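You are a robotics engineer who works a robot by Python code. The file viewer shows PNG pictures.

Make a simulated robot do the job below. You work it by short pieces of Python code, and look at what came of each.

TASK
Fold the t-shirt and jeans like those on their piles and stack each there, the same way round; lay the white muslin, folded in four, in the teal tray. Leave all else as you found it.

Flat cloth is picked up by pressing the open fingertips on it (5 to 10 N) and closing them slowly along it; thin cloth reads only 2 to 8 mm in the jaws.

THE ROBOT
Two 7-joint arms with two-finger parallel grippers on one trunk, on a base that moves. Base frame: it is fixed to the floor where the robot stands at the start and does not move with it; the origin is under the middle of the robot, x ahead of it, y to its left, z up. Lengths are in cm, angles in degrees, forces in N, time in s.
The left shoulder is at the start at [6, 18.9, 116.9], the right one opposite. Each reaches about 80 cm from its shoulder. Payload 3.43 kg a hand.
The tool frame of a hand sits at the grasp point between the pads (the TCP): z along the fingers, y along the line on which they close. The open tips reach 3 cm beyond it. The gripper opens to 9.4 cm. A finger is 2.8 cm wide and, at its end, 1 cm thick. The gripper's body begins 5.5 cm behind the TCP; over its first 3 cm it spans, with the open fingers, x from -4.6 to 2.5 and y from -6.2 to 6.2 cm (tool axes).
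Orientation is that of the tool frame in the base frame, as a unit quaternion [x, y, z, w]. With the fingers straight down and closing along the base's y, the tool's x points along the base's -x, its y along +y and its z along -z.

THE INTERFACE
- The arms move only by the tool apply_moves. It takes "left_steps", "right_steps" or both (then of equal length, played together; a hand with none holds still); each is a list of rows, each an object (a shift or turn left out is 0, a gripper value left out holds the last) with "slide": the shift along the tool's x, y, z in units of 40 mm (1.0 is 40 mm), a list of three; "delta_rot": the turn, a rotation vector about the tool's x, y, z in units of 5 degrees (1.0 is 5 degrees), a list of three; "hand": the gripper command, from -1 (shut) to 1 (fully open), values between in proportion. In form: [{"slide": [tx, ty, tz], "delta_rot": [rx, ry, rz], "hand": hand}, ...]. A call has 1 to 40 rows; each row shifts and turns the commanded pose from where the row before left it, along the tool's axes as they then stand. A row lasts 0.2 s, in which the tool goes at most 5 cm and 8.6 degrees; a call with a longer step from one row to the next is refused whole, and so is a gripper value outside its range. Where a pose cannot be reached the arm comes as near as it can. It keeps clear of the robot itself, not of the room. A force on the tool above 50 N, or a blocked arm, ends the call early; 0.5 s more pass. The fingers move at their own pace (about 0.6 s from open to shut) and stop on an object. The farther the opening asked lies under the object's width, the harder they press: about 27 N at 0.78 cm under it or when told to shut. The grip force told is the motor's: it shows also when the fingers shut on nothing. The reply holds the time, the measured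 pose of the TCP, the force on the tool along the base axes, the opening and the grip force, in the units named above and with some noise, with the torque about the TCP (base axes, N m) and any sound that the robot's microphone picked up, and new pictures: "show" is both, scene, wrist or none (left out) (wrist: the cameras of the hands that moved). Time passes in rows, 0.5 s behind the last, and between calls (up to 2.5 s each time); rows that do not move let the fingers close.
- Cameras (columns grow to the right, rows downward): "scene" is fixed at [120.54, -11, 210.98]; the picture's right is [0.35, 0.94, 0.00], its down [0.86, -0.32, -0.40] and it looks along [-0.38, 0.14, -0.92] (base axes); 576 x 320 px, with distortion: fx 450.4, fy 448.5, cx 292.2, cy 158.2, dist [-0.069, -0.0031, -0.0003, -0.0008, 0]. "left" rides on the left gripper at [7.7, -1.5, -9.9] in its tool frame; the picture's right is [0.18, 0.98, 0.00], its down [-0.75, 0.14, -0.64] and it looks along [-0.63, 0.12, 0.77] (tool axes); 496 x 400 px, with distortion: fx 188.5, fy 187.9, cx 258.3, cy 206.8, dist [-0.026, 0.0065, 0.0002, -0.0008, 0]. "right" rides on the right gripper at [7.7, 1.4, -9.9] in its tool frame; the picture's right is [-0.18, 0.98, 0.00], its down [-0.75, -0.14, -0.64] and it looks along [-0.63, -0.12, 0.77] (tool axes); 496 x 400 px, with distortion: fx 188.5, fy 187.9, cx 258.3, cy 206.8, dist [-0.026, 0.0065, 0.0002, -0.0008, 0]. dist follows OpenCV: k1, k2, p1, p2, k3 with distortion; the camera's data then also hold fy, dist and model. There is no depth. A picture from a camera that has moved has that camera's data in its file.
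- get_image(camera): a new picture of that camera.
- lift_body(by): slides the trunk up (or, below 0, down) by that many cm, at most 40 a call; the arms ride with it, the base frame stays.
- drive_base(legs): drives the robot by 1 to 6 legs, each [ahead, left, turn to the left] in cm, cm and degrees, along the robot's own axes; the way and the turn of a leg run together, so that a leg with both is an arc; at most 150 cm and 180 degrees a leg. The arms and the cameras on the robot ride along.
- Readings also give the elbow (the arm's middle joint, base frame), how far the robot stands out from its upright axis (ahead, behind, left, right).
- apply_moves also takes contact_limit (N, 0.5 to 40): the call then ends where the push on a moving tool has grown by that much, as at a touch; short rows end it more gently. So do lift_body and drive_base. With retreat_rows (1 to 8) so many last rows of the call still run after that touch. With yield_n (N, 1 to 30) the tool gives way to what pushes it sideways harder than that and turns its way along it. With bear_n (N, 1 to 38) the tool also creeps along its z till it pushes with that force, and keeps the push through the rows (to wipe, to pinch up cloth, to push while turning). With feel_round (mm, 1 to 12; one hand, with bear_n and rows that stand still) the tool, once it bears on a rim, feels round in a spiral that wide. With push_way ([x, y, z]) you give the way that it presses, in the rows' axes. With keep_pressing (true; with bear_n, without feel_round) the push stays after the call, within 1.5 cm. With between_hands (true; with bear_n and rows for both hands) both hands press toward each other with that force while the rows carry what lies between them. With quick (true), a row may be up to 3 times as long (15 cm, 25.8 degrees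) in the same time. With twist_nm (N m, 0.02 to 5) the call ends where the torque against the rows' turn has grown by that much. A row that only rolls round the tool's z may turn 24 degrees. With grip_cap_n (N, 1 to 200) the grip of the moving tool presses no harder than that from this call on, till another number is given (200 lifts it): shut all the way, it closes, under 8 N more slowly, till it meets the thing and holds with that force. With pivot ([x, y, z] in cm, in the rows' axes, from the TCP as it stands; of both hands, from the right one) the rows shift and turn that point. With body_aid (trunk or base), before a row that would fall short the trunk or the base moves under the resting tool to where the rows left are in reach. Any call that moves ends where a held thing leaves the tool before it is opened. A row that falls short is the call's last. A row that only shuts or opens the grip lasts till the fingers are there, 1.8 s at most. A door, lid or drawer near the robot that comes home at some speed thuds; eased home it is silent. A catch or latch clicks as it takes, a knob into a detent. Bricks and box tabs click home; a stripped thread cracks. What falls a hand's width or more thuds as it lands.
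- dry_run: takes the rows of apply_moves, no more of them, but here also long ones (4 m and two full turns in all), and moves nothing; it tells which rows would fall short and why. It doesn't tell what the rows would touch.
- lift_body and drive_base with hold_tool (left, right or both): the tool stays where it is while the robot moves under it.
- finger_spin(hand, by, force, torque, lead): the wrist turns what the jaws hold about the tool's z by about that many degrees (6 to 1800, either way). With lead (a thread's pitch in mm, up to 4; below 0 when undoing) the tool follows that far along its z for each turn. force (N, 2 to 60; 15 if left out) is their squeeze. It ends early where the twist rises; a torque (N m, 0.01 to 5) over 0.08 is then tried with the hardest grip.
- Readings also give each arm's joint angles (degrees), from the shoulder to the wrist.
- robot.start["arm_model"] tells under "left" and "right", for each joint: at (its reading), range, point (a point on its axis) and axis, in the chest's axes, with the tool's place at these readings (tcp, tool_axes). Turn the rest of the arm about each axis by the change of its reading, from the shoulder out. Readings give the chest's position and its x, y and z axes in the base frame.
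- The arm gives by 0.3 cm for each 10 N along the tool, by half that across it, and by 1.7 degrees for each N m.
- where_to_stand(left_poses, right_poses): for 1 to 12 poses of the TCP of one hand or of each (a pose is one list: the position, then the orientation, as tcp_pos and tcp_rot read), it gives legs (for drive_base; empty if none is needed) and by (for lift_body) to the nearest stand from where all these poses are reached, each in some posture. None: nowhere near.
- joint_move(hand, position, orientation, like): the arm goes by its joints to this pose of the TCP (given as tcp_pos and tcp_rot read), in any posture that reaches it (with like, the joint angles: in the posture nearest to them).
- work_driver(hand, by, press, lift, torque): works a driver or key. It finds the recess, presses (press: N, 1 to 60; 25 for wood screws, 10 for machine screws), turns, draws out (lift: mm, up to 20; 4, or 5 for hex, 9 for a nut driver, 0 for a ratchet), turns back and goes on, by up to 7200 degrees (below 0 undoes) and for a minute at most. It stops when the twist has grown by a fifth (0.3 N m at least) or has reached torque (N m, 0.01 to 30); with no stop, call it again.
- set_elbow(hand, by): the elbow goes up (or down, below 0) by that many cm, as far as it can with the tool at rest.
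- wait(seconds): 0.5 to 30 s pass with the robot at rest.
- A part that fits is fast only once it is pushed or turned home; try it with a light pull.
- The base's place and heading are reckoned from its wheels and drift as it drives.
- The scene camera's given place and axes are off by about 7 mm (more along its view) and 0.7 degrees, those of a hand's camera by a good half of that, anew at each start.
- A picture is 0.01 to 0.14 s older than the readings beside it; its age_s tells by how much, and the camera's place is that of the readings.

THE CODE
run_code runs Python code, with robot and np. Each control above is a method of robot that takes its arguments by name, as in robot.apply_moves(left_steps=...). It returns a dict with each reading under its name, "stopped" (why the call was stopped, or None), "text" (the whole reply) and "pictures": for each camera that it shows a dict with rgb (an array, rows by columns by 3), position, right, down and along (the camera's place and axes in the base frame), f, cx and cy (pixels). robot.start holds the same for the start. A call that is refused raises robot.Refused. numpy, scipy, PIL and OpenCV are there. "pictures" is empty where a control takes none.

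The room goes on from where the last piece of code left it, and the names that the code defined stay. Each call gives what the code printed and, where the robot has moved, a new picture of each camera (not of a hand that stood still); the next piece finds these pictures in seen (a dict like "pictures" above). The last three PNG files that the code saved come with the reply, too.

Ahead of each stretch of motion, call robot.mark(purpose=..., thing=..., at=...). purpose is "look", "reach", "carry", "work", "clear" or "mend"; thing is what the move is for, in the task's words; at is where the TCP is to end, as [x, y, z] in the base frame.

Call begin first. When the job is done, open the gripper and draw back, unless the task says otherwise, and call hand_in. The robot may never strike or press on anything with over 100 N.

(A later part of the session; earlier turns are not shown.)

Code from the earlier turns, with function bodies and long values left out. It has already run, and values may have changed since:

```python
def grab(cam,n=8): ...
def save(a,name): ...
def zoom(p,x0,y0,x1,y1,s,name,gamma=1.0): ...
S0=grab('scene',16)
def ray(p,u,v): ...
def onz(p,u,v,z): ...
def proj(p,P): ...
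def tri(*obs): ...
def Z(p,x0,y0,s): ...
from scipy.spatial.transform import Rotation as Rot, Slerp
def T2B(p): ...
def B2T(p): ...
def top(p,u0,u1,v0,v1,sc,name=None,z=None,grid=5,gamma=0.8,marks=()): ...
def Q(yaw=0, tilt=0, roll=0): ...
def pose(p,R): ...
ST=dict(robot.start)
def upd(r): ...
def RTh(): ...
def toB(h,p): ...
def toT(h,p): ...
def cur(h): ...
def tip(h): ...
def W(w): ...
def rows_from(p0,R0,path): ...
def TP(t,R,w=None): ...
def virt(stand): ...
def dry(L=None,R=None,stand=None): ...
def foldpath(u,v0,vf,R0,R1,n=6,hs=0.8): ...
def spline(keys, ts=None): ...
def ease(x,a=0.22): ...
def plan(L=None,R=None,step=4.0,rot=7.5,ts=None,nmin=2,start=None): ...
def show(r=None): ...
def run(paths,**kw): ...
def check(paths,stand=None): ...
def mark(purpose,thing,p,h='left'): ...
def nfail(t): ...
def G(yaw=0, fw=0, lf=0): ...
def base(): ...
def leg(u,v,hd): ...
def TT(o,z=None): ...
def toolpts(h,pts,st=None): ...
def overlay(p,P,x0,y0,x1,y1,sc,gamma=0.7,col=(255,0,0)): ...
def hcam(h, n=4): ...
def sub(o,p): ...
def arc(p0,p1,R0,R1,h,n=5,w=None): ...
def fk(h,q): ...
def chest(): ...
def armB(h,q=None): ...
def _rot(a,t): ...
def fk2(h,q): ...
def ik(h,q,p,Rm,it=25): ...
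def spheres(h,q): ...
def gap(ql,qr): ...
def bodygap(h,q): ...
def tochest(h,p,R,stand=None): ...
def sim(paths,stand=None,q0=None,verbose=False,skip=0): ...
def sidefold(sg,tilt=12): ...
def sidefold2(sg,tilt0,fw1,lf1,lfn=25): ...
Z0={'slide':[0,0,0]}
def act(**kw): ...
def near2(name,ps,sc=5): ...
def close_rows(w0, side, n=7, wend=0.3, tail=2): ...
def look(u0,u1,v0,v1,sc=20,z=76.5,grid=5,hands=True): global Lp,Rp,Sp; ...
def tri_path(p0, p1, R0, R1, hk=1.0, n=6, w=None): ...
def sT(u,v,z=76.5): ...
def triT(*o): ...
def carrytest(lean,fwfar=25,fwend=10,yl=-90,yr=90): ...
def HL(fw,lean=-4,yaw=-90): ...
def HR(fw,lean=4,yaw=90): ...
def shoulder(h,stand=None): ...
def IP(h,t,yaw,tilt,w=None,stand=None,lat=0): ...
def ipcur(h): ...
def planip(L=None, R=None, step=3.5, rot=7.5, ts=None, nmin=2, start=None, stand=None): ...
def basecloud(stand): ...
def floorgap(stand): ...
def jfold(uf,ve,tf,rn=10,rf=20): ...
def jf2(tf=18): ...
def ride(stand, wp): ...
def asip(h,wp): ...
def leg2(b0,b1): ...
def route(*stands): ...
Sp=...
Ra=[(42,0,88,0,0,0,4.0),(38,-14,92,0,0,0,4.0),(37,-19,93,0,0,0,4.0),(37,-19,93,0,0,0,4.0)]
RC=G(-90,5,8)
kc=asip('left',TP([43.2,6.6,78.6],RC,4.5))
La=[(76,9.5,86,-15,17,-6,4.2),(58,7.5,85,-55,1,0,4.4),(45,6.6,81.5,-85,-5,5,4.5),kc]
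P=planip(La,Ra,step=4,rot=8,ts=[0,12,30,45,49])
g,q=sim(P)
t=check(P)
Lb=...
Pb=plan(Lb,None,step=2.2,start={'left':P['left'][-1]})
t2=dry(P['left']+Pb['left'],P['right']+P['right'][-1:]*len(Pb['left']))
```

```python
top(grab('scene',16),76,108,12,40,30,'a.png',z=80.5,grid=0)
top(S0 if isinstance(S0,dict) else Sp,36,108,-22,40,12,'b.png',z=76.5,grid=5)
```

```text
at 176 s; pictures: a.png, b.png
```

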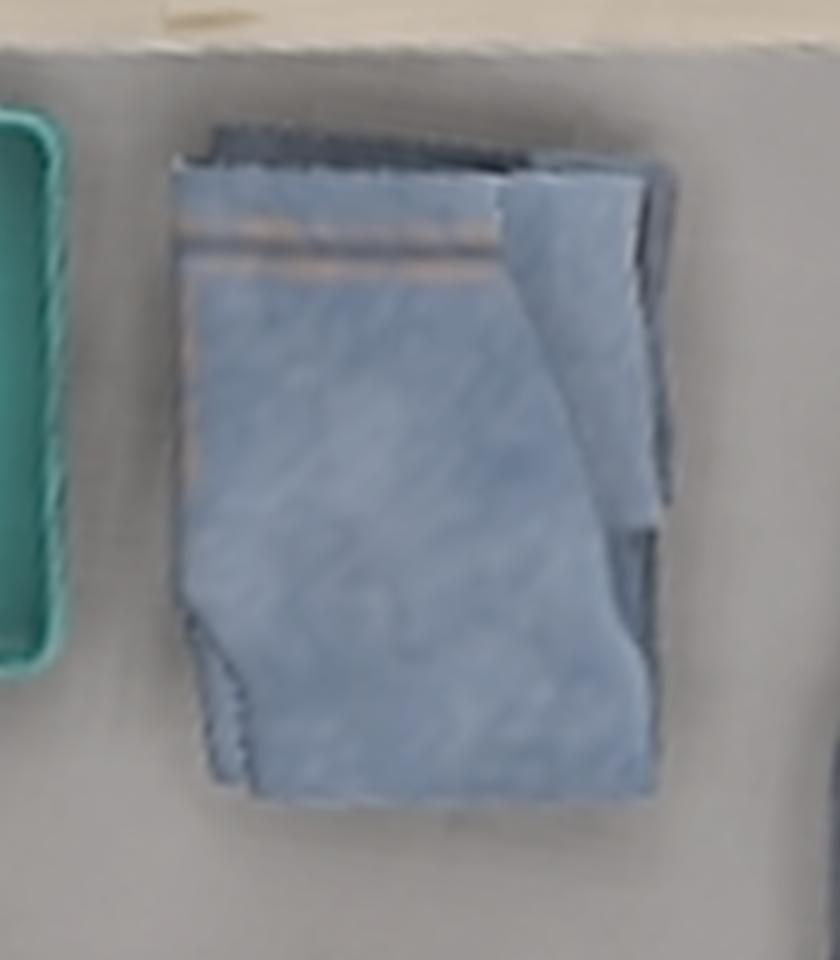

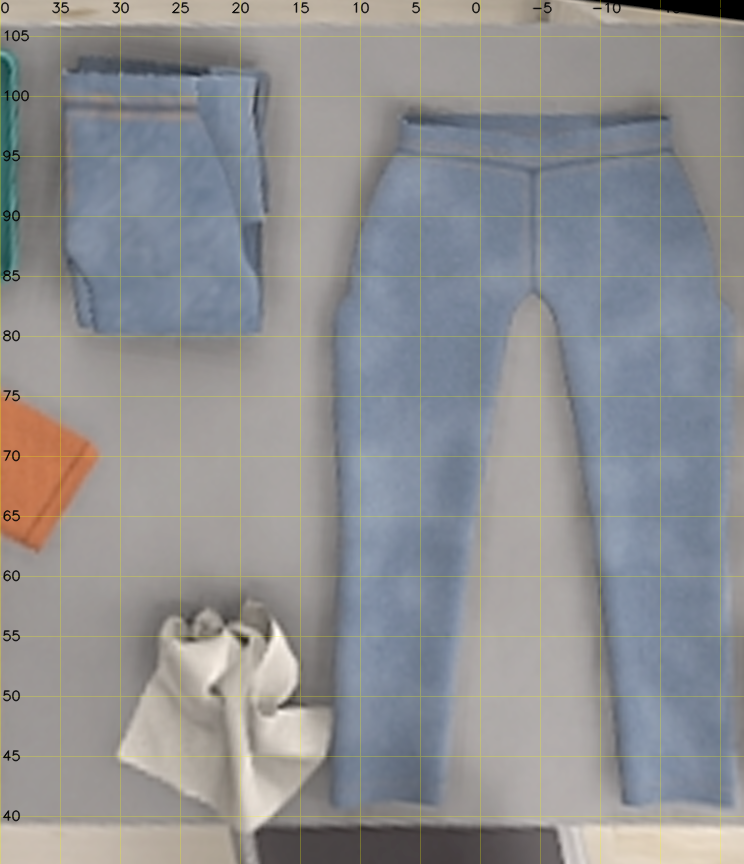

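```python
RC=G(-90,5,8)
mark('reach','jeans',[43.9,6.3,79.2])
P=plan(L=[TP([43.9,6.3,77.2],RC)],step=1.0)
r=run(P)
r=act(left_steps=[Z0]*7,bear_n=7)
mark('work','jeans',[45.6,6.3,79.2])
r=act(left_steps=close_rows(4.6,+1,n=10,wend=1.0),bear_n=7)
Lp=hcam('left'); zoom(Lp,100,80,400,330,3,'a.png',0.8)
```

```text
["left joints allow a turn about the tool's z of: [230.0, -170.0]", 'stops so far: 1']
left tip [43.99  6.43 77.11] z [ 0.08  0.14 -0.99] y [ 1.   -0.    0.08] w 4.62 F [-0.3, -0.3, 0.2] q [-38  52  25 103 -53   9  32]
right tip [ 37.03 -19.01  93.04] z [-0. -0. -1.] y [-0.  1. -0.] w 4.06 F [0.0, 0.0, -0.1] q [  6  31   8 121   0  20 -36]
left tip [44.02  6.5  76.46] z [ 0.08  0.13 -0.99] y [ 1.   -0.    0.08] w 4.62 F [-1.4, 0.2, 5.6] q [-38  52  27 101 -54   9  33]
right tip [ 37.01 -19.01  93.03] z [-0. -0. -1.] y [-0.01  1.   -0.  ] w 4.06 F [0.0, -0.2, 0.1] q [  6  32   8 121  -1  20 -36]
left tip [45.84  6.52 76.61] z [ 0.09  0.13 -0.99] y [ 1.   -0.    0.09] w 0.92 F [-2.6, -0.6, 6.9] q [-35  53  26 101 -55  10  30]
right tip [ 36.99 -19.03  93.05] z [-0. -0. -1.] y [-0.  1. -0.] w 4.06 F [0.0, -0.1, 0.0] q [  6  31   8 121  -1  20 -36]
at 182 s; pictures: scene, left, a.png
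```

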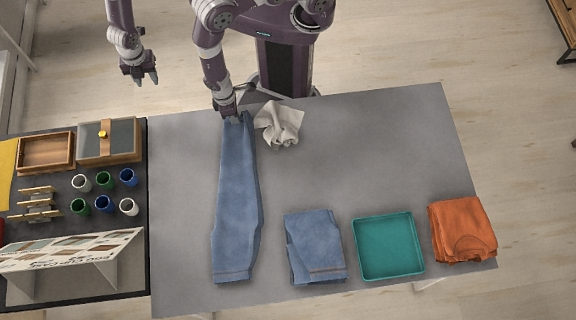

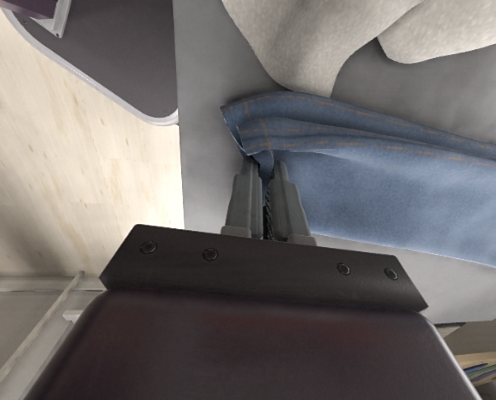

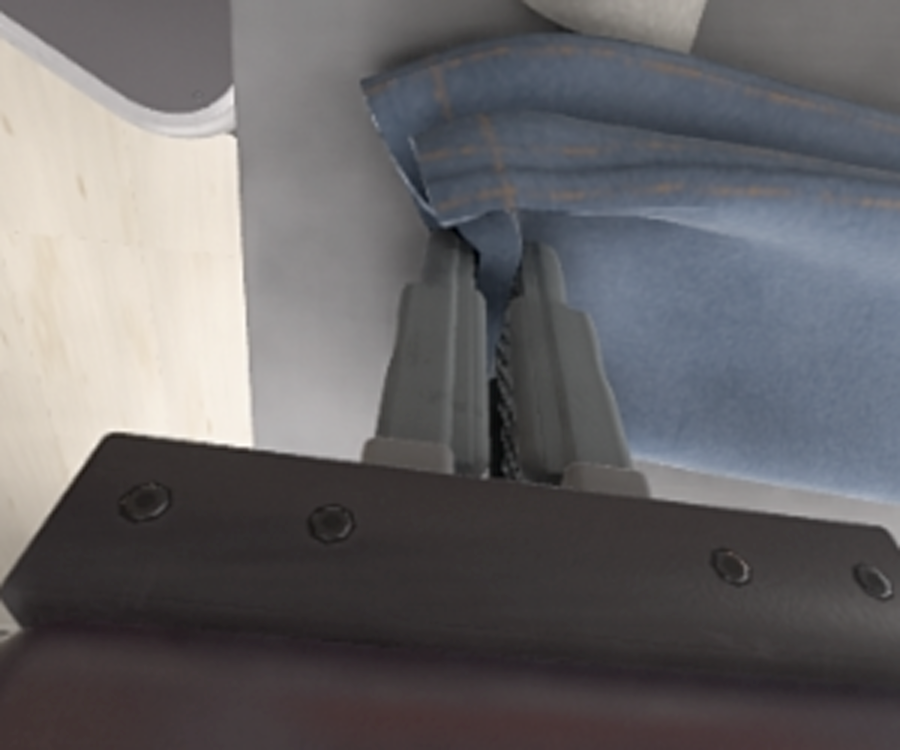

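```python
K=[TP([46.3,6.5,77.6],RC),TP([49.3,6.5,82],G(-90,-2,7)),TP([54.3,6.5,85],G(-90,-9,4)),TP([59.3,6.5,83],G(-90,-16,0)),TP([62.8,6.4,79.3],G(-90,-22,-3))]
P=plan(L=K,step=1.8)
print(sim(P)[0]); check(P)
mark('work','jeans',K[-1][0])
r=run(P)
look(38,80,-8,32,20,77.5)
```

```text
{'gap': 12.0, 'at': 1, 'err': [0.0, 0.0], 'body': 14.1}
19 rows: every row is in reach
["left joints allow a turn about the tool's z of: [100.0, -240.0]", 'stops so far: 1']
left tip [62.83  6.46 79.  ] z [-0.37 -0.04 -0.93] y [ 0.93 -0.01 -0.37] w 0.92 F [-0.6, -0.3, 0.7] q [ -2  80  -9  78  18  50 -72]
right tip [ 37.04 -18.93  93.06] z [-0. -0. -1.] y [-0.  1. -0.] w 4.06 F [0.1, 0.0, 0.1] q [  6  31   8 121   0  19 -36]
at 186 s; pictures: scene, left, s.png, h.png
```

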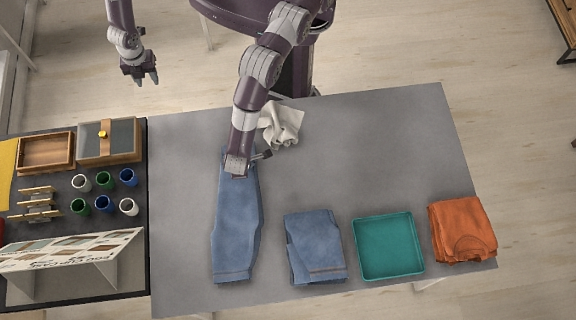

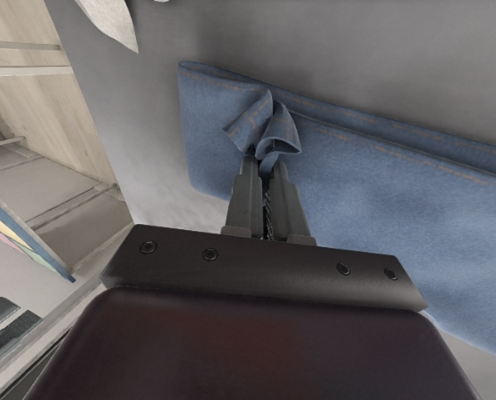

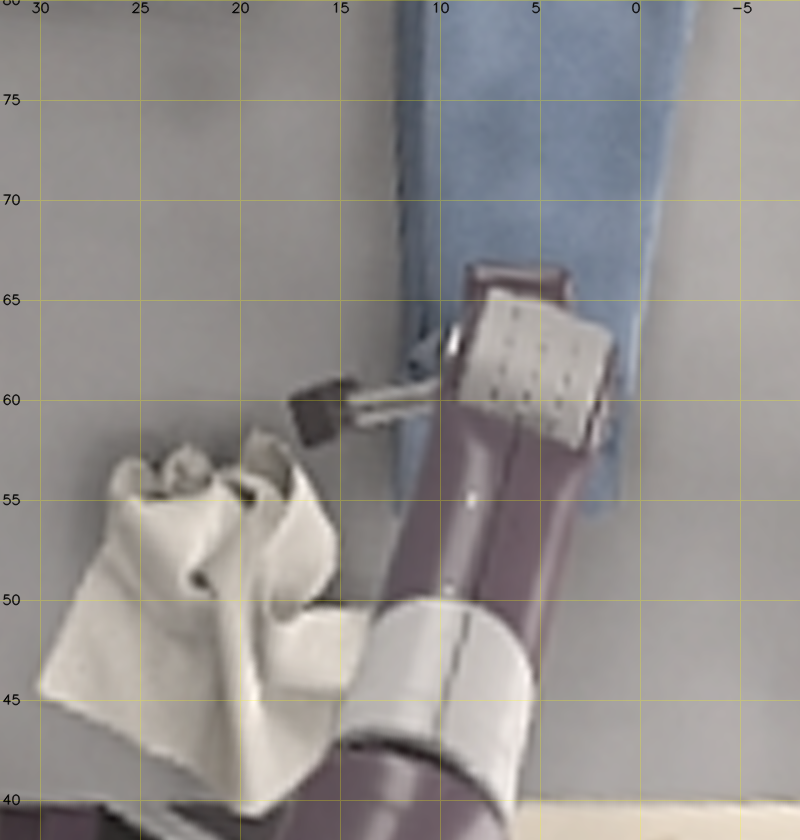

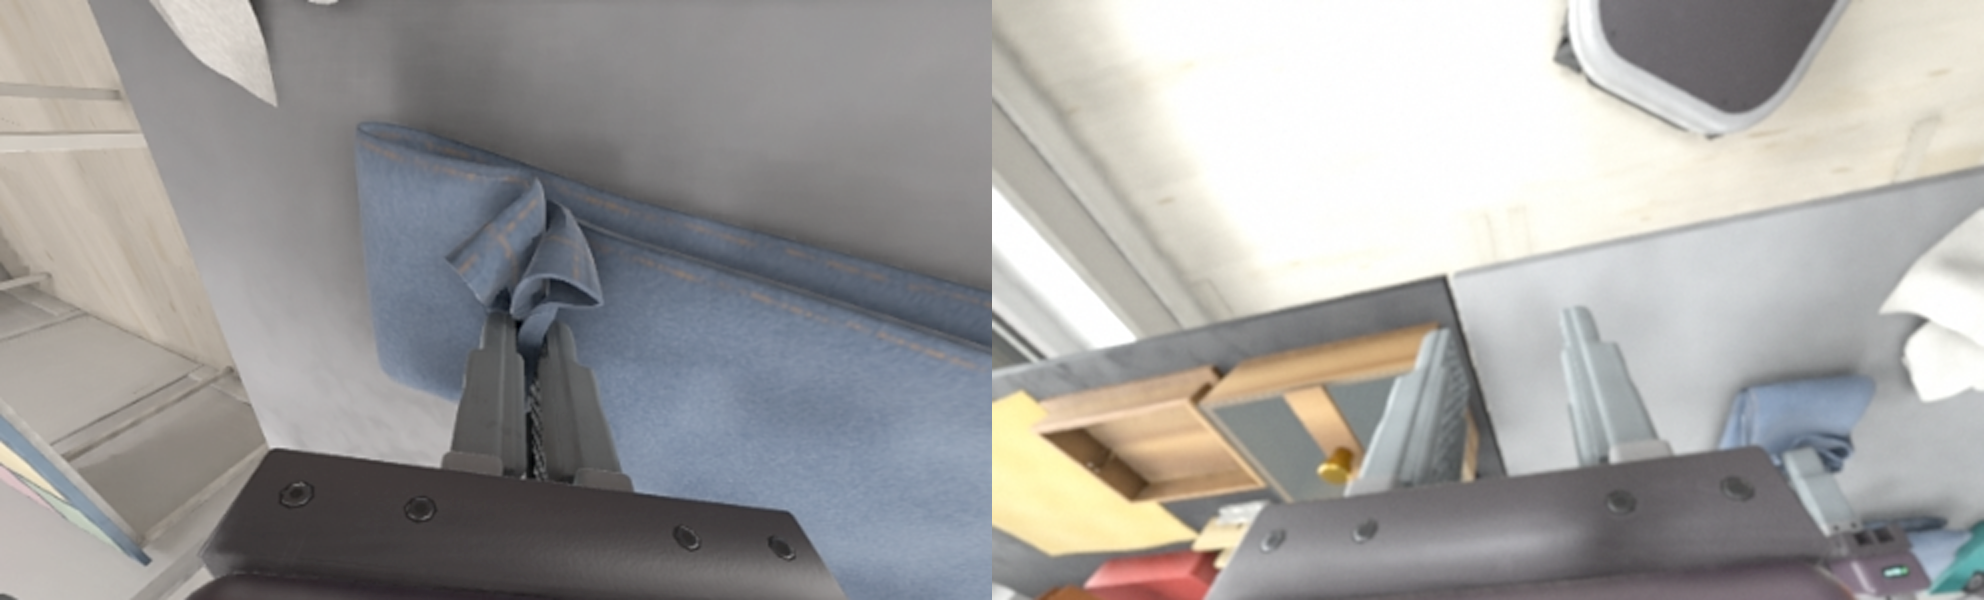

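```python
K=[TP([63.8,6.5,79.0],G(-90,-20,-3),2.8),TP([65.5,7.0,78.9],G(-90,-12,-3),3.6),TP([69.0,7.6,78.8],G(-90,-2,-3),4.0),TP([72,7.0,83],G(-90,8,-5),4.6)]
P=plan(L=K,step=1.5,ts=[0,3,5,9,14])
print(sim(P)[0]); check(P)
mark('clear','jeans',K[-1][0])
r=run(P)
look(48,104,-10,24,18,77.5)
```

```text
{'gap': 27.8, 'at': 12, 'err': [0.0, 0.0], 'body': 16.3}
13 rows: every row is in reach
["left joints allow a turn about the tool's z of: [110.0, -230.0]", 'stops so far: 1']
left tip [72.04  7.06 83.  ] z [ 0.13 -0.09 -0.99] y [0.99 0.01 0.13] w 4.49 F [-0.2, -0.1, -0.2] q [ -2  66  -6  92   1  19 -59]
right tip [ 37.06 -18.93  93.05] z [-0. -0. -1.] y [-0.  1. -0.] w 4.06 F [0.1, -0.1, 0.1] q [  6  31   8 121   0  19 -36]
at 189 s; pictures: scene, left, s.png, h.png
```

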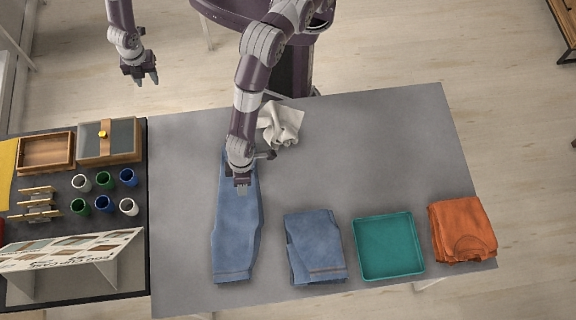

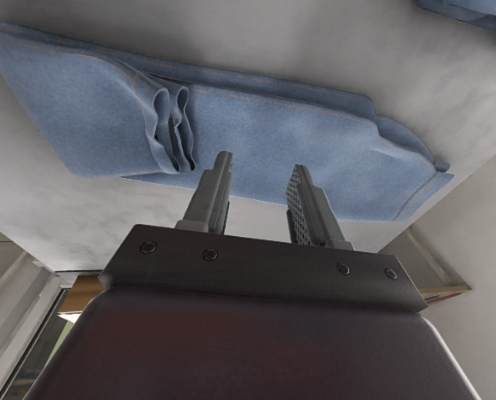

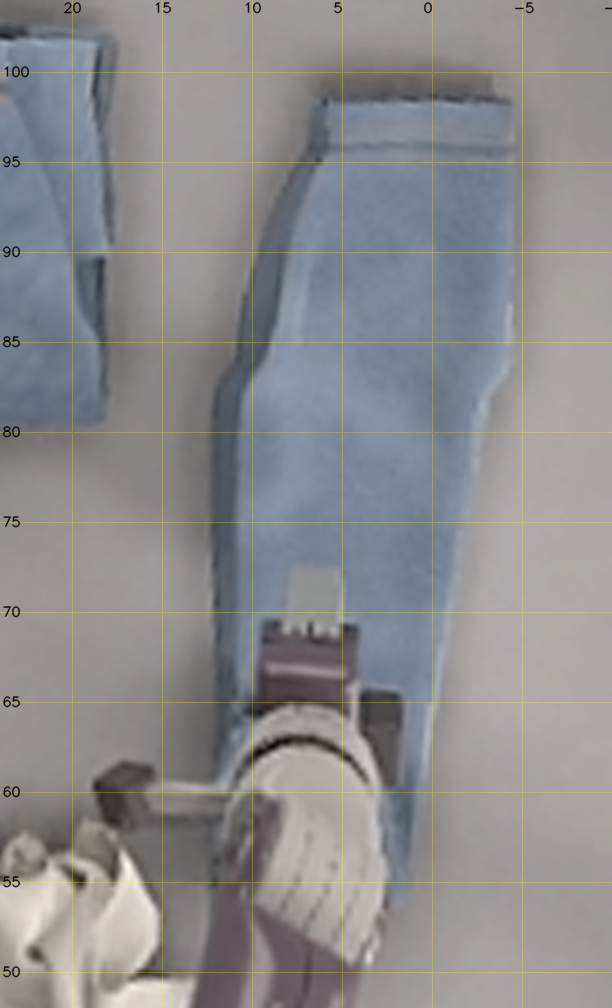

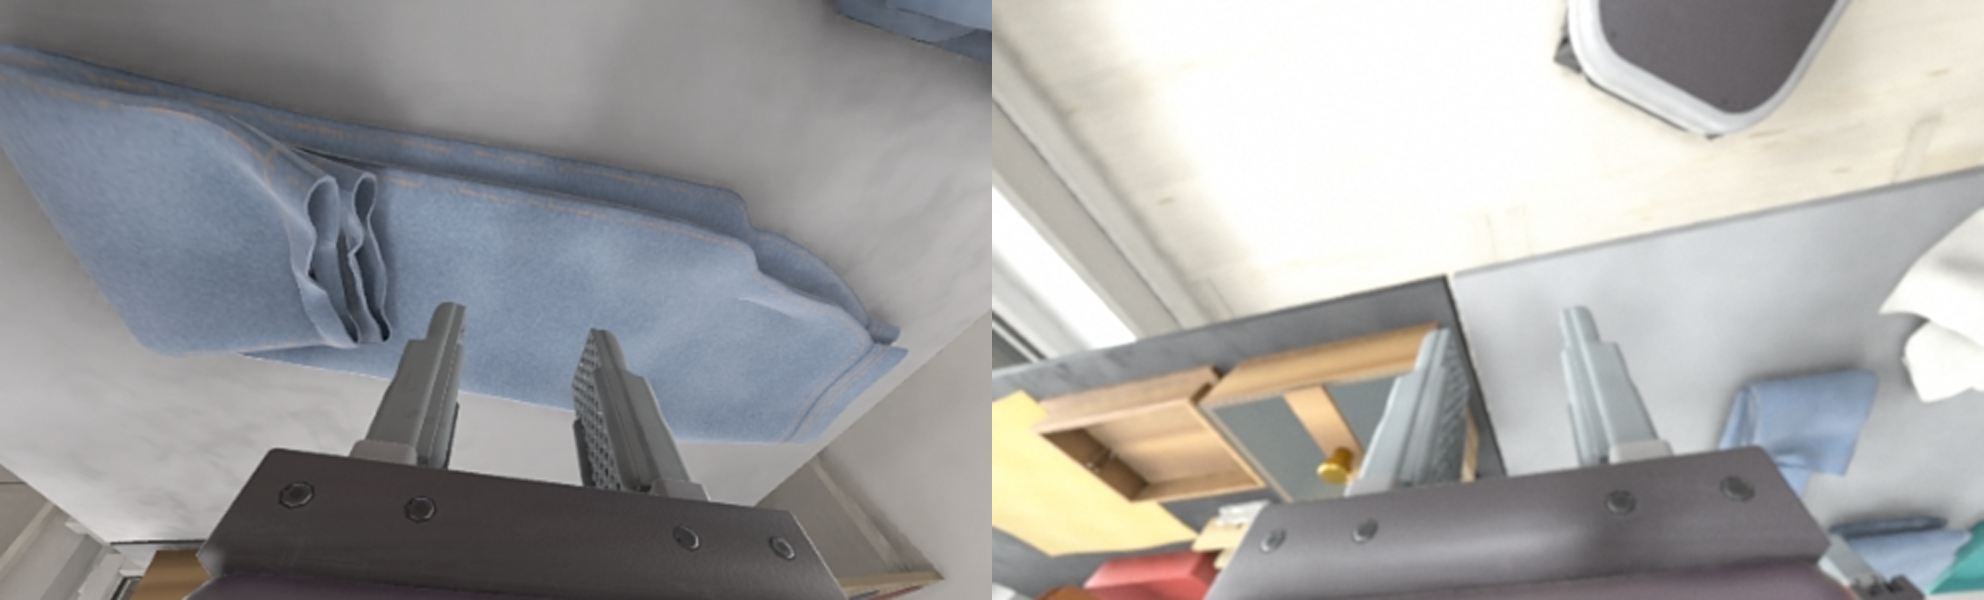

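```python
print(base(), ST.get('trunk travel'), shoulder('left'))
def seq(keys,start,step=3.0): return plan(L=keys,step=step,start={'left':start})
RW=G(-90,-5,-3)
for st in [(34,8,-40,0),(33,10,-40,0),(32,8,-45,0),(30,6,-52,0),(35,14,-32,0),(31,10,-40,0)]:
    a=TP([97,0.8,79],RW)
    Pa=seq([TP([97,0.8,76.3],RW),TP([95,0.8,77.5],RW),TP([86,0.8,87],G(-90,5,-3)),TP([77,0.8,94],G(-90,10,-3)),TP([68,0.8,88],G(-90,14,-3)),TP([59,0.8,80.5],G(-90,18,0)),TP([56,3.5,81],G(-90,10,0)),TP([56,3.5,76.5],G(-90,10,0))],a)
    qr=np.array(ST['right_joint angles'],float)
    s1,q=sim(Pa,stand=st,q0={'right':qr})
    Pb=seq([TP([60,3.5,82],G(-90,10,0)),TP([72,5,96],G(-70,5,0)),TP([80,18,101],G(30,0,0)),TP([83,26,100],G(90,0,0)),TP([91,26,92],G(90,0,0)),TP([99,26,83],G(90,0,0)),TP([104,26,83],G(90,0,0))],Pa['left'][-1])
    s2,q=sim(Pb,stand=st,q0=q)
    print(st,floorgap(st),s1,s2)
```

```text
(np.float64(15.40039493378578), np.float64(20.057810216136186), np.float64(-30.1)) None [ 30.0057363   33.26721228 117.44961213]
(34, 8, -40, 0) (2.7, 3.1) {'gap': 17.2, 'at': 30, 'err': [0.0, 0.0], 'body': -2.4} {'gap': 17.2, 'at': 0, 'err': [0.0, 0.0], 'body': -2.3}
(33, 10, -40, 0) (5.0, 4.1) {'gap': 17.6, 'at': 24, 'err': [0.0, 0.0], 'body': -0.3} {'gap': 17.9, 'at': 0, 'err': [0.0, 0.0], 'body': -0.2}
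(32, 8, -45, 0) (4.8, 3.7) {'gap': 19.9, 'at': 30, 'err': [0.0, 0.0], 'body': -1.7} {'gap': 19.9, 'at': 0, 'err': [0.0, 0.0], 'body': -1.6}
(30, 6, -52, 0) (4.8, 3.7) {'gap': 23.7, 'at': 24, 'err': [0.0, 0.0], 'body': -3.5} {'gap': 25.0, 'at': 0, 'err': [0.7, 0.0], 'body': -3.4}
(35, 14, -32, 0) (3.3, 4.4) {'gap': 11.9, 'at': 24, 'err': [0.0, 0.0], 'body': 0.7} {'gap': 13.5, 'at': 0, 'err': [0.0, 0.0], 'body': 0.9}
(31, 10, -40, 0) (6.1, 6.1) {'gap': 19.3, 'at': 24, 'err': [0.0, 0.0], 'body': 1.2} {'gap': 19.6, 'at': 0, 'err': [0.4, 0.0], 'body': 1.3}
at 189 s; pictures: none, as the robot has not moved
```

```python
res=[]
qr=np.array(ST['right_joint angles'],float)
def ikat(st,wps,q0):
    q=np.array(q0,float); out=[]
    for wp in wps:
        q,e=ik('left',q,*tochest('left',wp[0],wp[1],st),it=120); out.append((round(float(e),1),round(float(bodygap('left',q)),1)))
    return out
wps=[TP([97,0.8,76.3],RW),TP([77,0.8,94],G(-90,10,-3)),TP([68,0.8,88],G(-90,12,-3)),TP([59,0.8,80.5],G(-90,12,0)),TP([56,3.5,82],G(-90,6,0)),TP([56,3.5,76.5],G(-90,6,0))]
for hd in(-25,-32,-40):
  for u in(28,30,32,34):
    for v in(10,13,16):
      for dz in(0,-4,4):
        st=(u,v,hd,dz); g=floorgap(st)
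        if min(g)<2.5: continue
        o=ikat(st,wps,ST['left_joint angles'])
        if max(x[0] for x in o)<0.2: res.append((min(x[1] for x in o),st,g,[x[1] for x in o]))
for x in sorted(res,reverse=True)[:14]: print(x)
```

```text
(3.9, (34, 16, -40, 4), (8.1, 3.1), [34.3, 18.6, 11.2, 5.7, 3.9, 3.9])
(3.4, (34, 16, -40, 0), (8.1, 3.1), [34.6, 18.5, 11.2, 5.7, 3.4, 3.9])
(3.1, (32, 13, -40, 0), (7.3, 5.1), [34.9, 18.6, 10.8, 4.7, 3.1, 3.7])
(2.1, (34, 13, -40, 4), (5.8, 3.1), [33.7, 16.9, 9.6, 4.3, 2.1, 3.0])
(1.8, (34, 16, -40, -4), (8.1, 3.1), [34.6, 18.5, 11.2, 5.0, 1.8, 4.0])
(1.8, (34, 13, -40, 0), (5.8, 3.1), [33.8, 16.9, 9.3, 3.4, 1.8, 2.2])
(1.7, (32, 10, -40, 4), (5.5, 5.1), [34.1, 17.3, 9.3, 3.9, 1.7, 2.7])
(1.6, (32, 10, -40, 0), (5.5, 5.1), [34.3, 17.3, 9.0, 3.4, 1.6, 1.8])
(1.4, (32, 13, -40, -4), (7.3, 5.1), [34.9, 18.6, 10.8, 4.6, 1.4, 3.4])
(1.1, (34, 10, -32, 4), (2.5, 5.4), [34.3, 17.6, 8.2, 2.7, 1.1, 1.4])
(0.8, (34, 10, -32, 0), (2.5, 5.4), [34.6, 18.0, 9.1, 2.1, 0.8, 1.1])
(0.2, (34, 10, -40, 4), (4.1, 3.1), [33.1, 15.5, 7.7, 2.4, 0.2, 1.4])
(0.2, (34, 10, -40, 0), (4.1, 3.1), [33.1, 15.5, 7.4, 2.0, 0.2, 0.3])
(-0.1, (34, 13, -40, -4), (5.8, 3.1), [33.7, 16.9, 9.3, 3.1, -0.1, 2.0])
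at 189 s; pictures: none, as the robot has not moved
```

```python
st=(32,14,-42,0)
print(ikat(st,wps,ST['left_joint angles']))
print(TT((Sp,103,134),88))
legs=route(st)
b=base()
for h in('left','right'):
    d=Rot.from_euler('z',st[2]-b[2],degrees=True).apply(tip(h)-[b[0],b[1],0])+[st[0],st[1],0]; print(h,d.round(1))
mark('reach','jeans',[85,-10,86])
r=upd(robot.drive_base(legs=legs)); show(r); print(base())
look(48,108,-14,24,18,77.5)
```

```text
[(0.0, 34.8), (0.0, 18.5), (0.0, 10.8), (0.0, 5.2), (0.0, 3.2), (0.0, 4.1)]
[ 50.43 -33.65]
legs [[17.0, 4.9, -11.9]] gap to feet, column to edge (8.4, 4.5)
left [ 84.7 -10.4  83. ]
right [ 45.2 -28.6  93.1]
left tip [ 84.43 -10.78  83.  ] z [ 0.11 -0.11 -0.99] y [ 0.97 -0.2   0.13] w 4.49 F [0.0, -0.1, 0.0] q [ -2  66  -6  92   1  18 -59]
right tip [ 44.65 -28.93  93.07] z [-0. -0. -1.] y [ 0.21  0.98 -0.  ] w 4.06 F [-0.4, -0.2, -0.1] q [  6  31   8 121   0  19 -36]
(np.float64(31.67797002902699), np.float64(13.797894160885686), np.float64(-42.6))
at 191 s; pictures: scene, right, left, s.png, h.png
```

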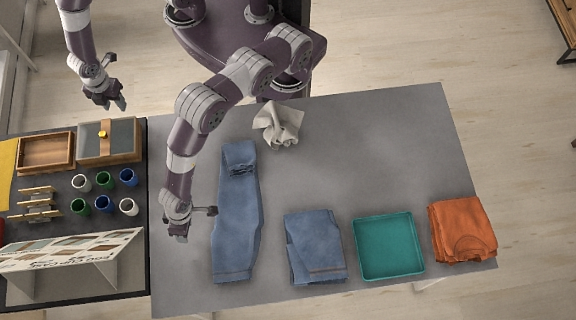

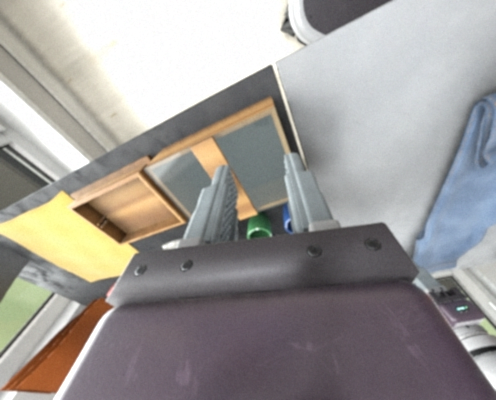

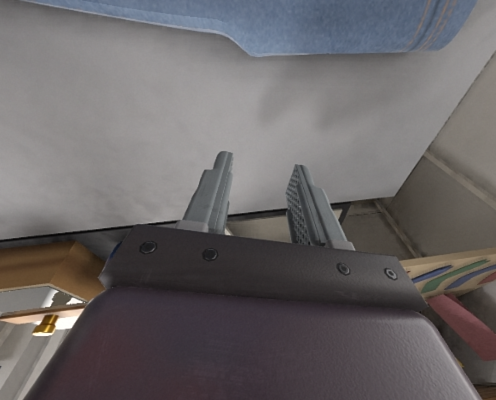

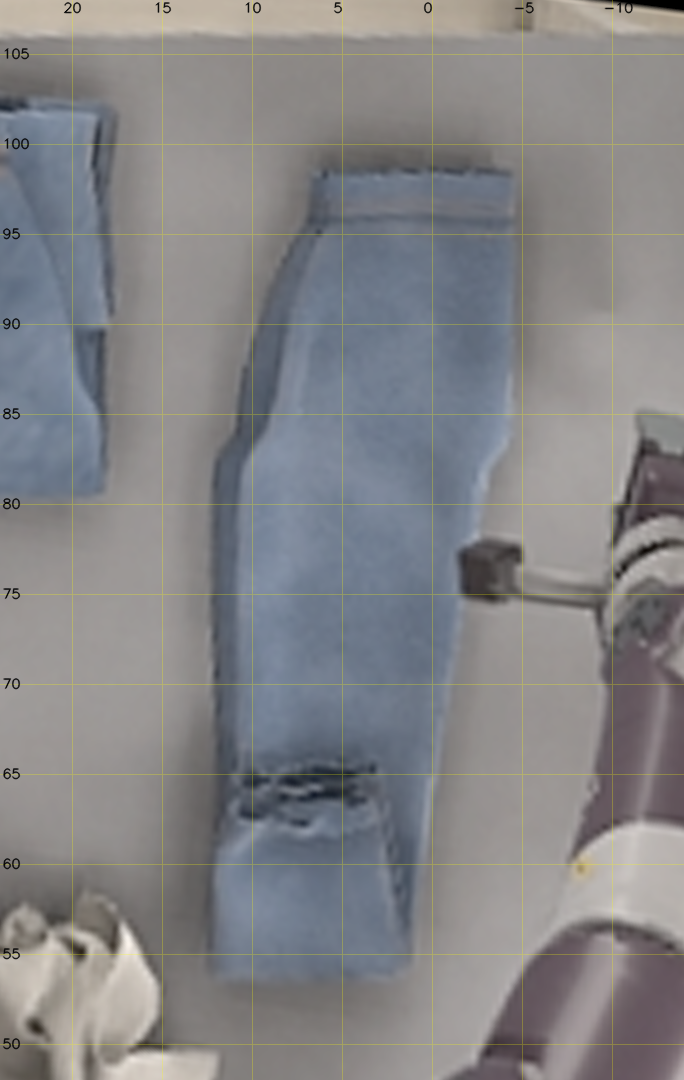

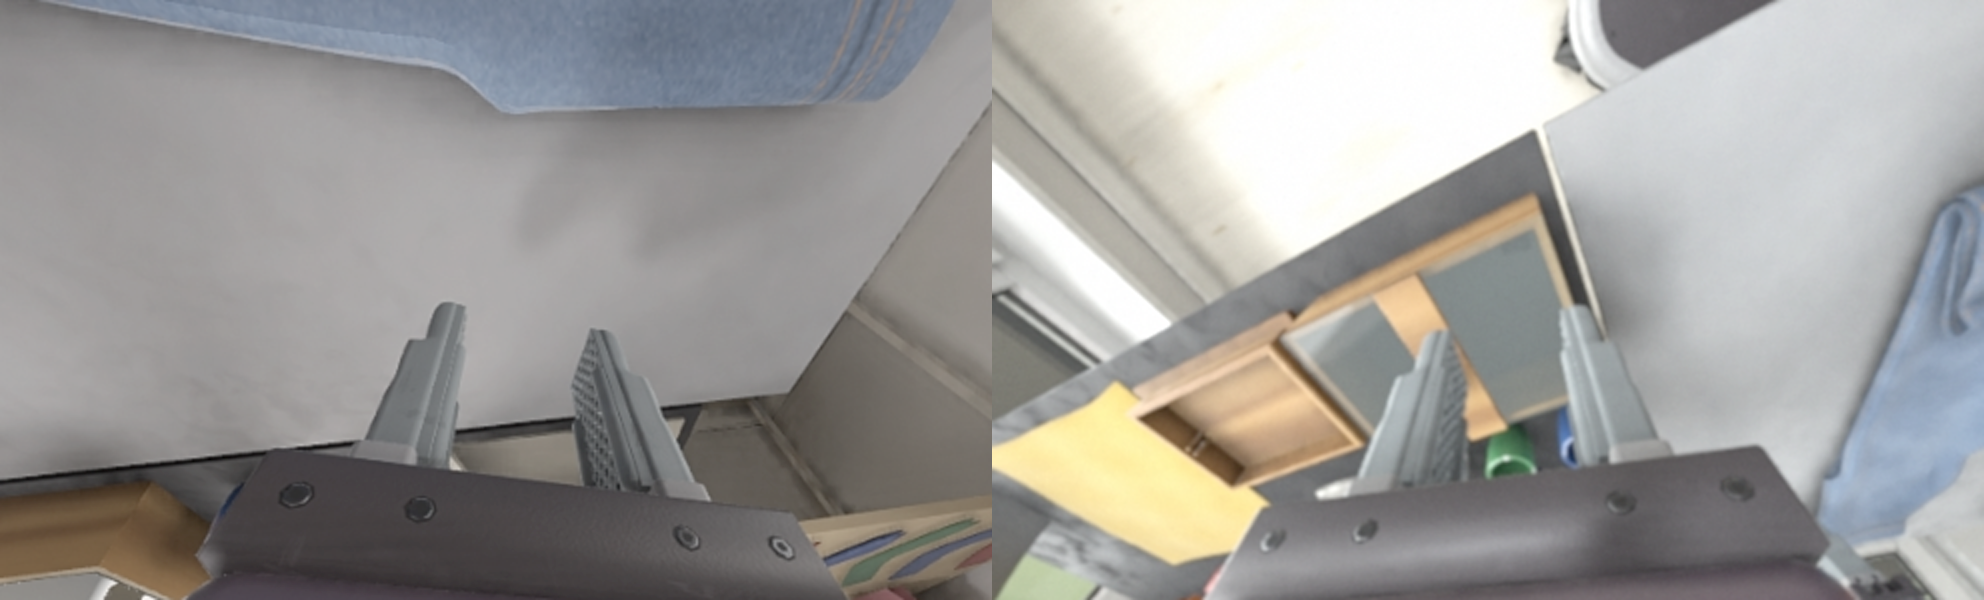

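```python
K=[TP([92,-3,82.5],G(-95,0,-4),5.0),TP([97,0.8,79.6],RW,5.0)]
P=plan(L=K,step=3)
print(sim(P)[0]); check(P)
mark('reach','jeans',[97,0.8,79.3])
r=run(P)
Lp=hcam('left'); t=tip('left')
a=top(Lp,88,108,-8,14,36,None,z=77.0,grid=1,marks=[t[:2]]); b=top(Lp,88,108,-8,14,36,None,z=76.1,grid=1,marks=[t[:2]])
save(np.hstack([a,b]),'a.png'); zoom(Lp,130,40,400,280,3,'b.png',0.8); print(shoulder('left'))
```

```text
{'gap': 27.8, 'at': 0, 'err': [0.0, 0.0], 'body': 16.3}
8 rows: every row is in reach
["left joints allow a turn about the tool's z of: [100.0, -240.0]", 'stops so far: 1']
left tip [97.02  0.85 79.59] z [-0.09 -0.06 -0.99] y [ 1.   -0.   -0.09] w 5.08 F [-0.1, 0.0, 0.4] q [ 19  87 -11  57   6  51 -71]
right tip [ 44.71 -28.9   93.07] z [-0. -0. -1.] y [ 0.21  0.98 -0.  ] w 4.06 F [-0.1, -0.1, -0.1] q [  6  31   8 121   0  19 -36]
[ 48.96235628  23.79295605 117.4496128 ]
at 193 s; pictures: scene, left, a.png, b.png
```

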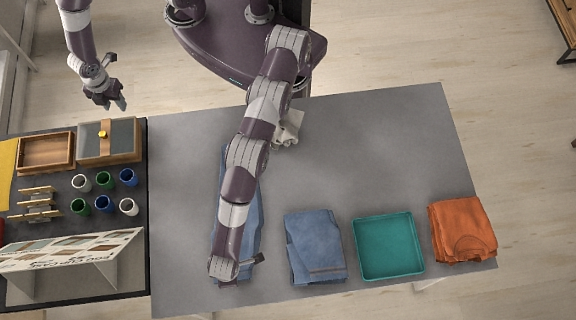

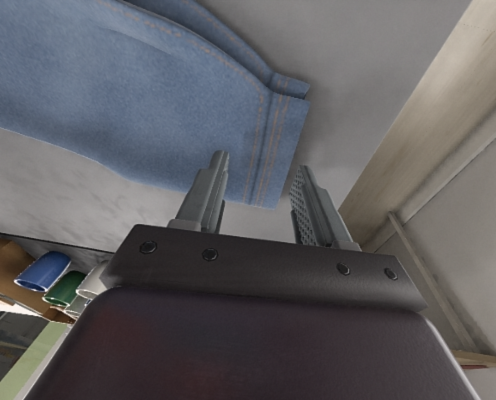

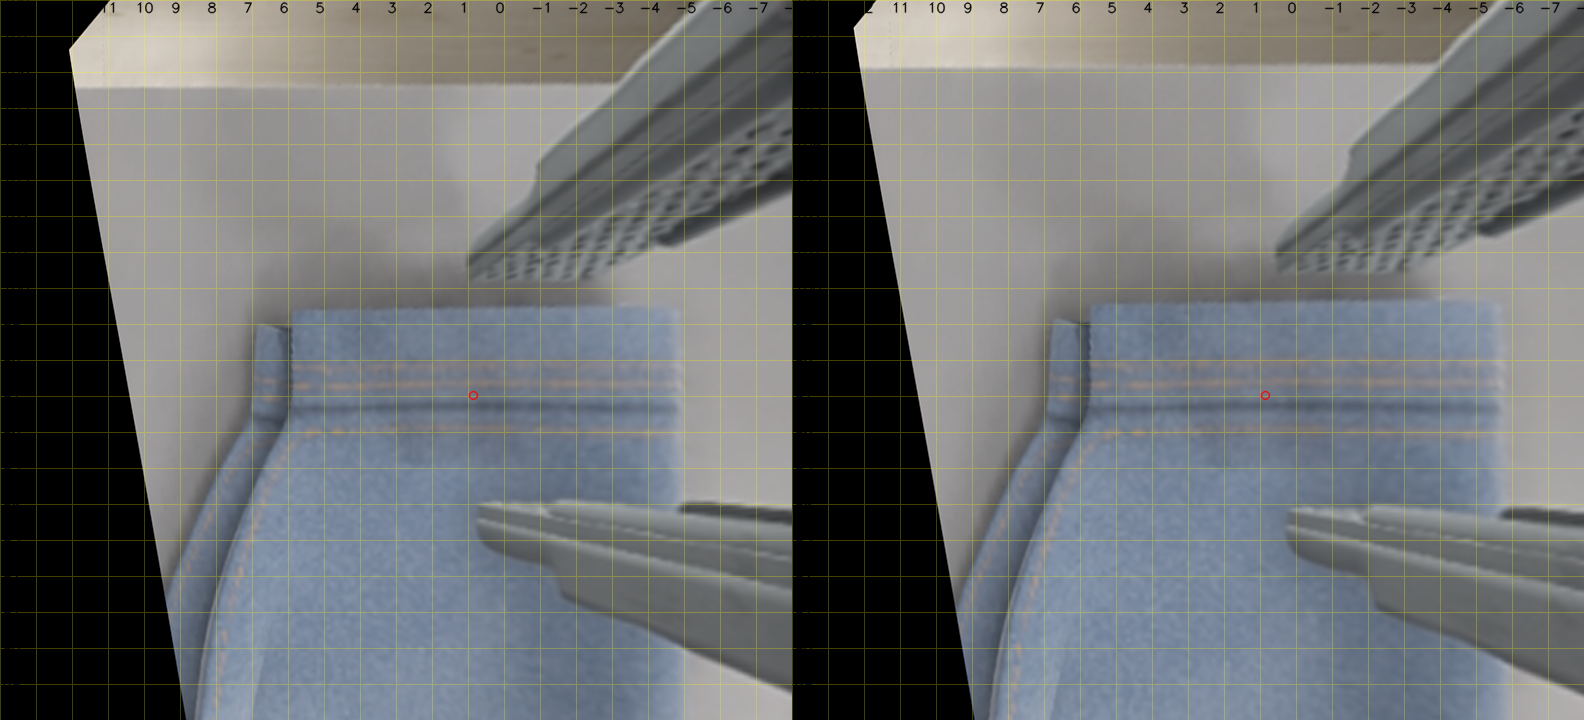

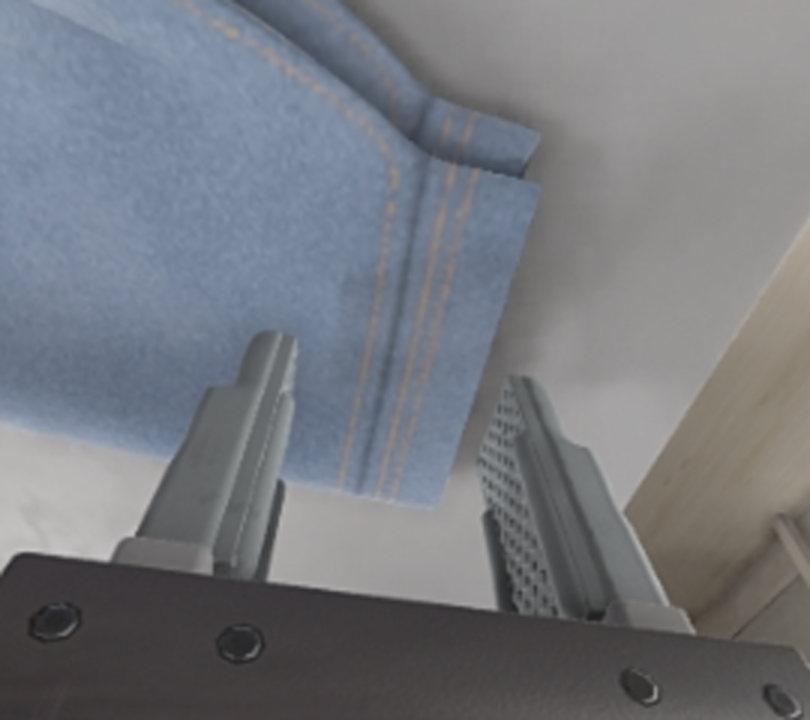

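```python
RW=G(-90,-6,-2)
print(dry(L=[TP([97.5,2.2,77.6],RW),TP([97.3,2.2,75.8],RW)]))
mark('reach','jeans',[97.7,2.2,79.3])
P=plan(L=[TP([97.55,2.2,77.7],RW)],step=1.2)
r=run(P)
r=act(left_steps=[Z0]*8,bear_n=7)
zoom(hcam('left'),130,60,400,280,3,'a.png',0.8)
```

```text
every row is in reach
["left joints allow a turn about the tool's z of: [100.0, -240.0]", 'stops so far: 1']
left tip [97.54  2.05 77.69] z [-0.1  -0.04 -0.99] y [ 0.99 -0.   -0.1 ] w 5.08 F [-0.4, -0.1, -0.1] q [ 20  92 -12  50   5  54 -71]
right tip [ 44.72 -28.91  93.07] z [-0.01 -0.   -1.  ] y [ 0.21  0.98 -0.  ] w 4.06 F [0.0, -0.1, -0.1] q [  6  31   8 121   0  19 -36]
left tip [97.37  1.95 76.25] z [-0.1  -0.04 -0.99] y [ 0.99 -0.   -0.1 ] w 5.08 F [-0.7, -0.3, 6.8] q [ 20  95 -12  47   5  54 -71]
right tip [ 44.66 -28.93  93.05] z [-0. -0. -1.] y [ 0.21  0.98 -0.  ] w 4.06 F [-0.1, 0.0, -0.1] q [  6  31   8 121   0  19 -36]
at 196 s; pictures: scene, left, a.png
```

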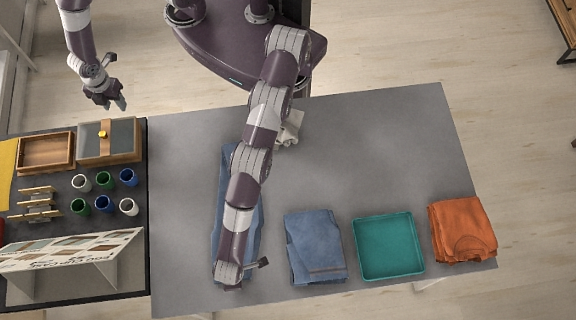

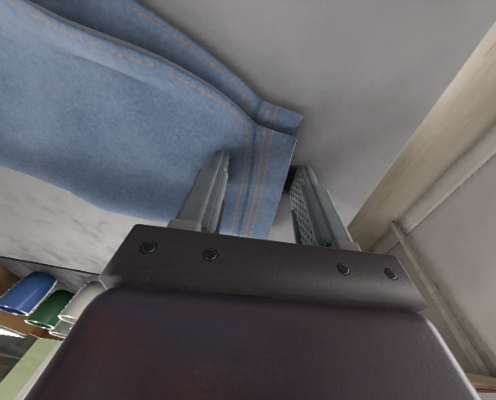

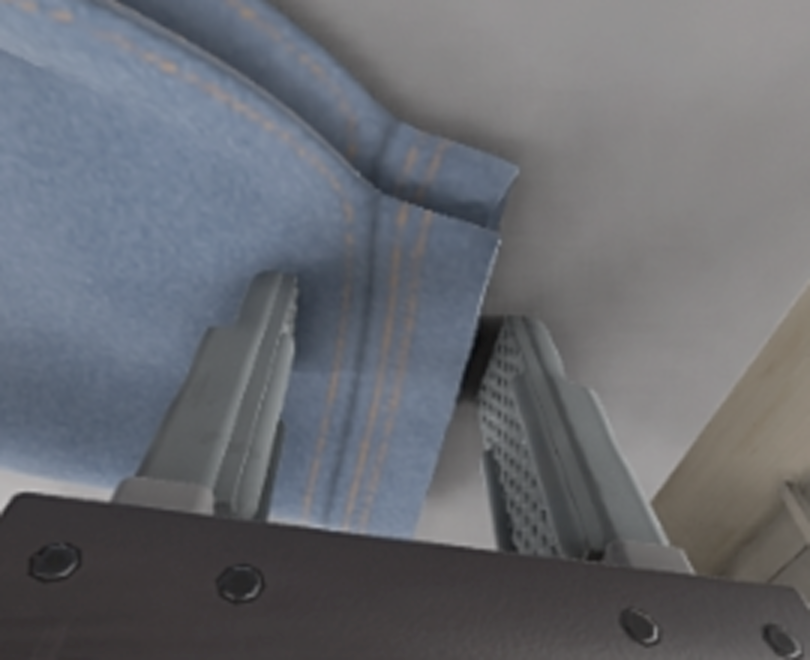

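```python
mark('work','jeans',[95.6,2,79.3])
r=act(left_steps=close_rows(5.05,-1,n=10,wend=1.0),bear_n=7)
zoom(hcam('left'),130,60,400,280,3,'a.png',0.8)
```

```text
left tip [95.47  1.95 76.54] z [-0.1  -0.03 -0.99] y [ 0.99 -0.   -0.1 ] w 1.09 F [1.6, 0.0, 7.4] q [ 19  88  -9  58   6  48 -71]
right tip [ 44.68 -28.92  93.07] z [-0. -0. -1.] y [ 0.21  0.98 -0.  ] w 4.06 F [-0.1, -0.2, -0.2] q [  6  31   8 121   0  19 -36]
at 199 s; pictures: scene, left, a.png
```

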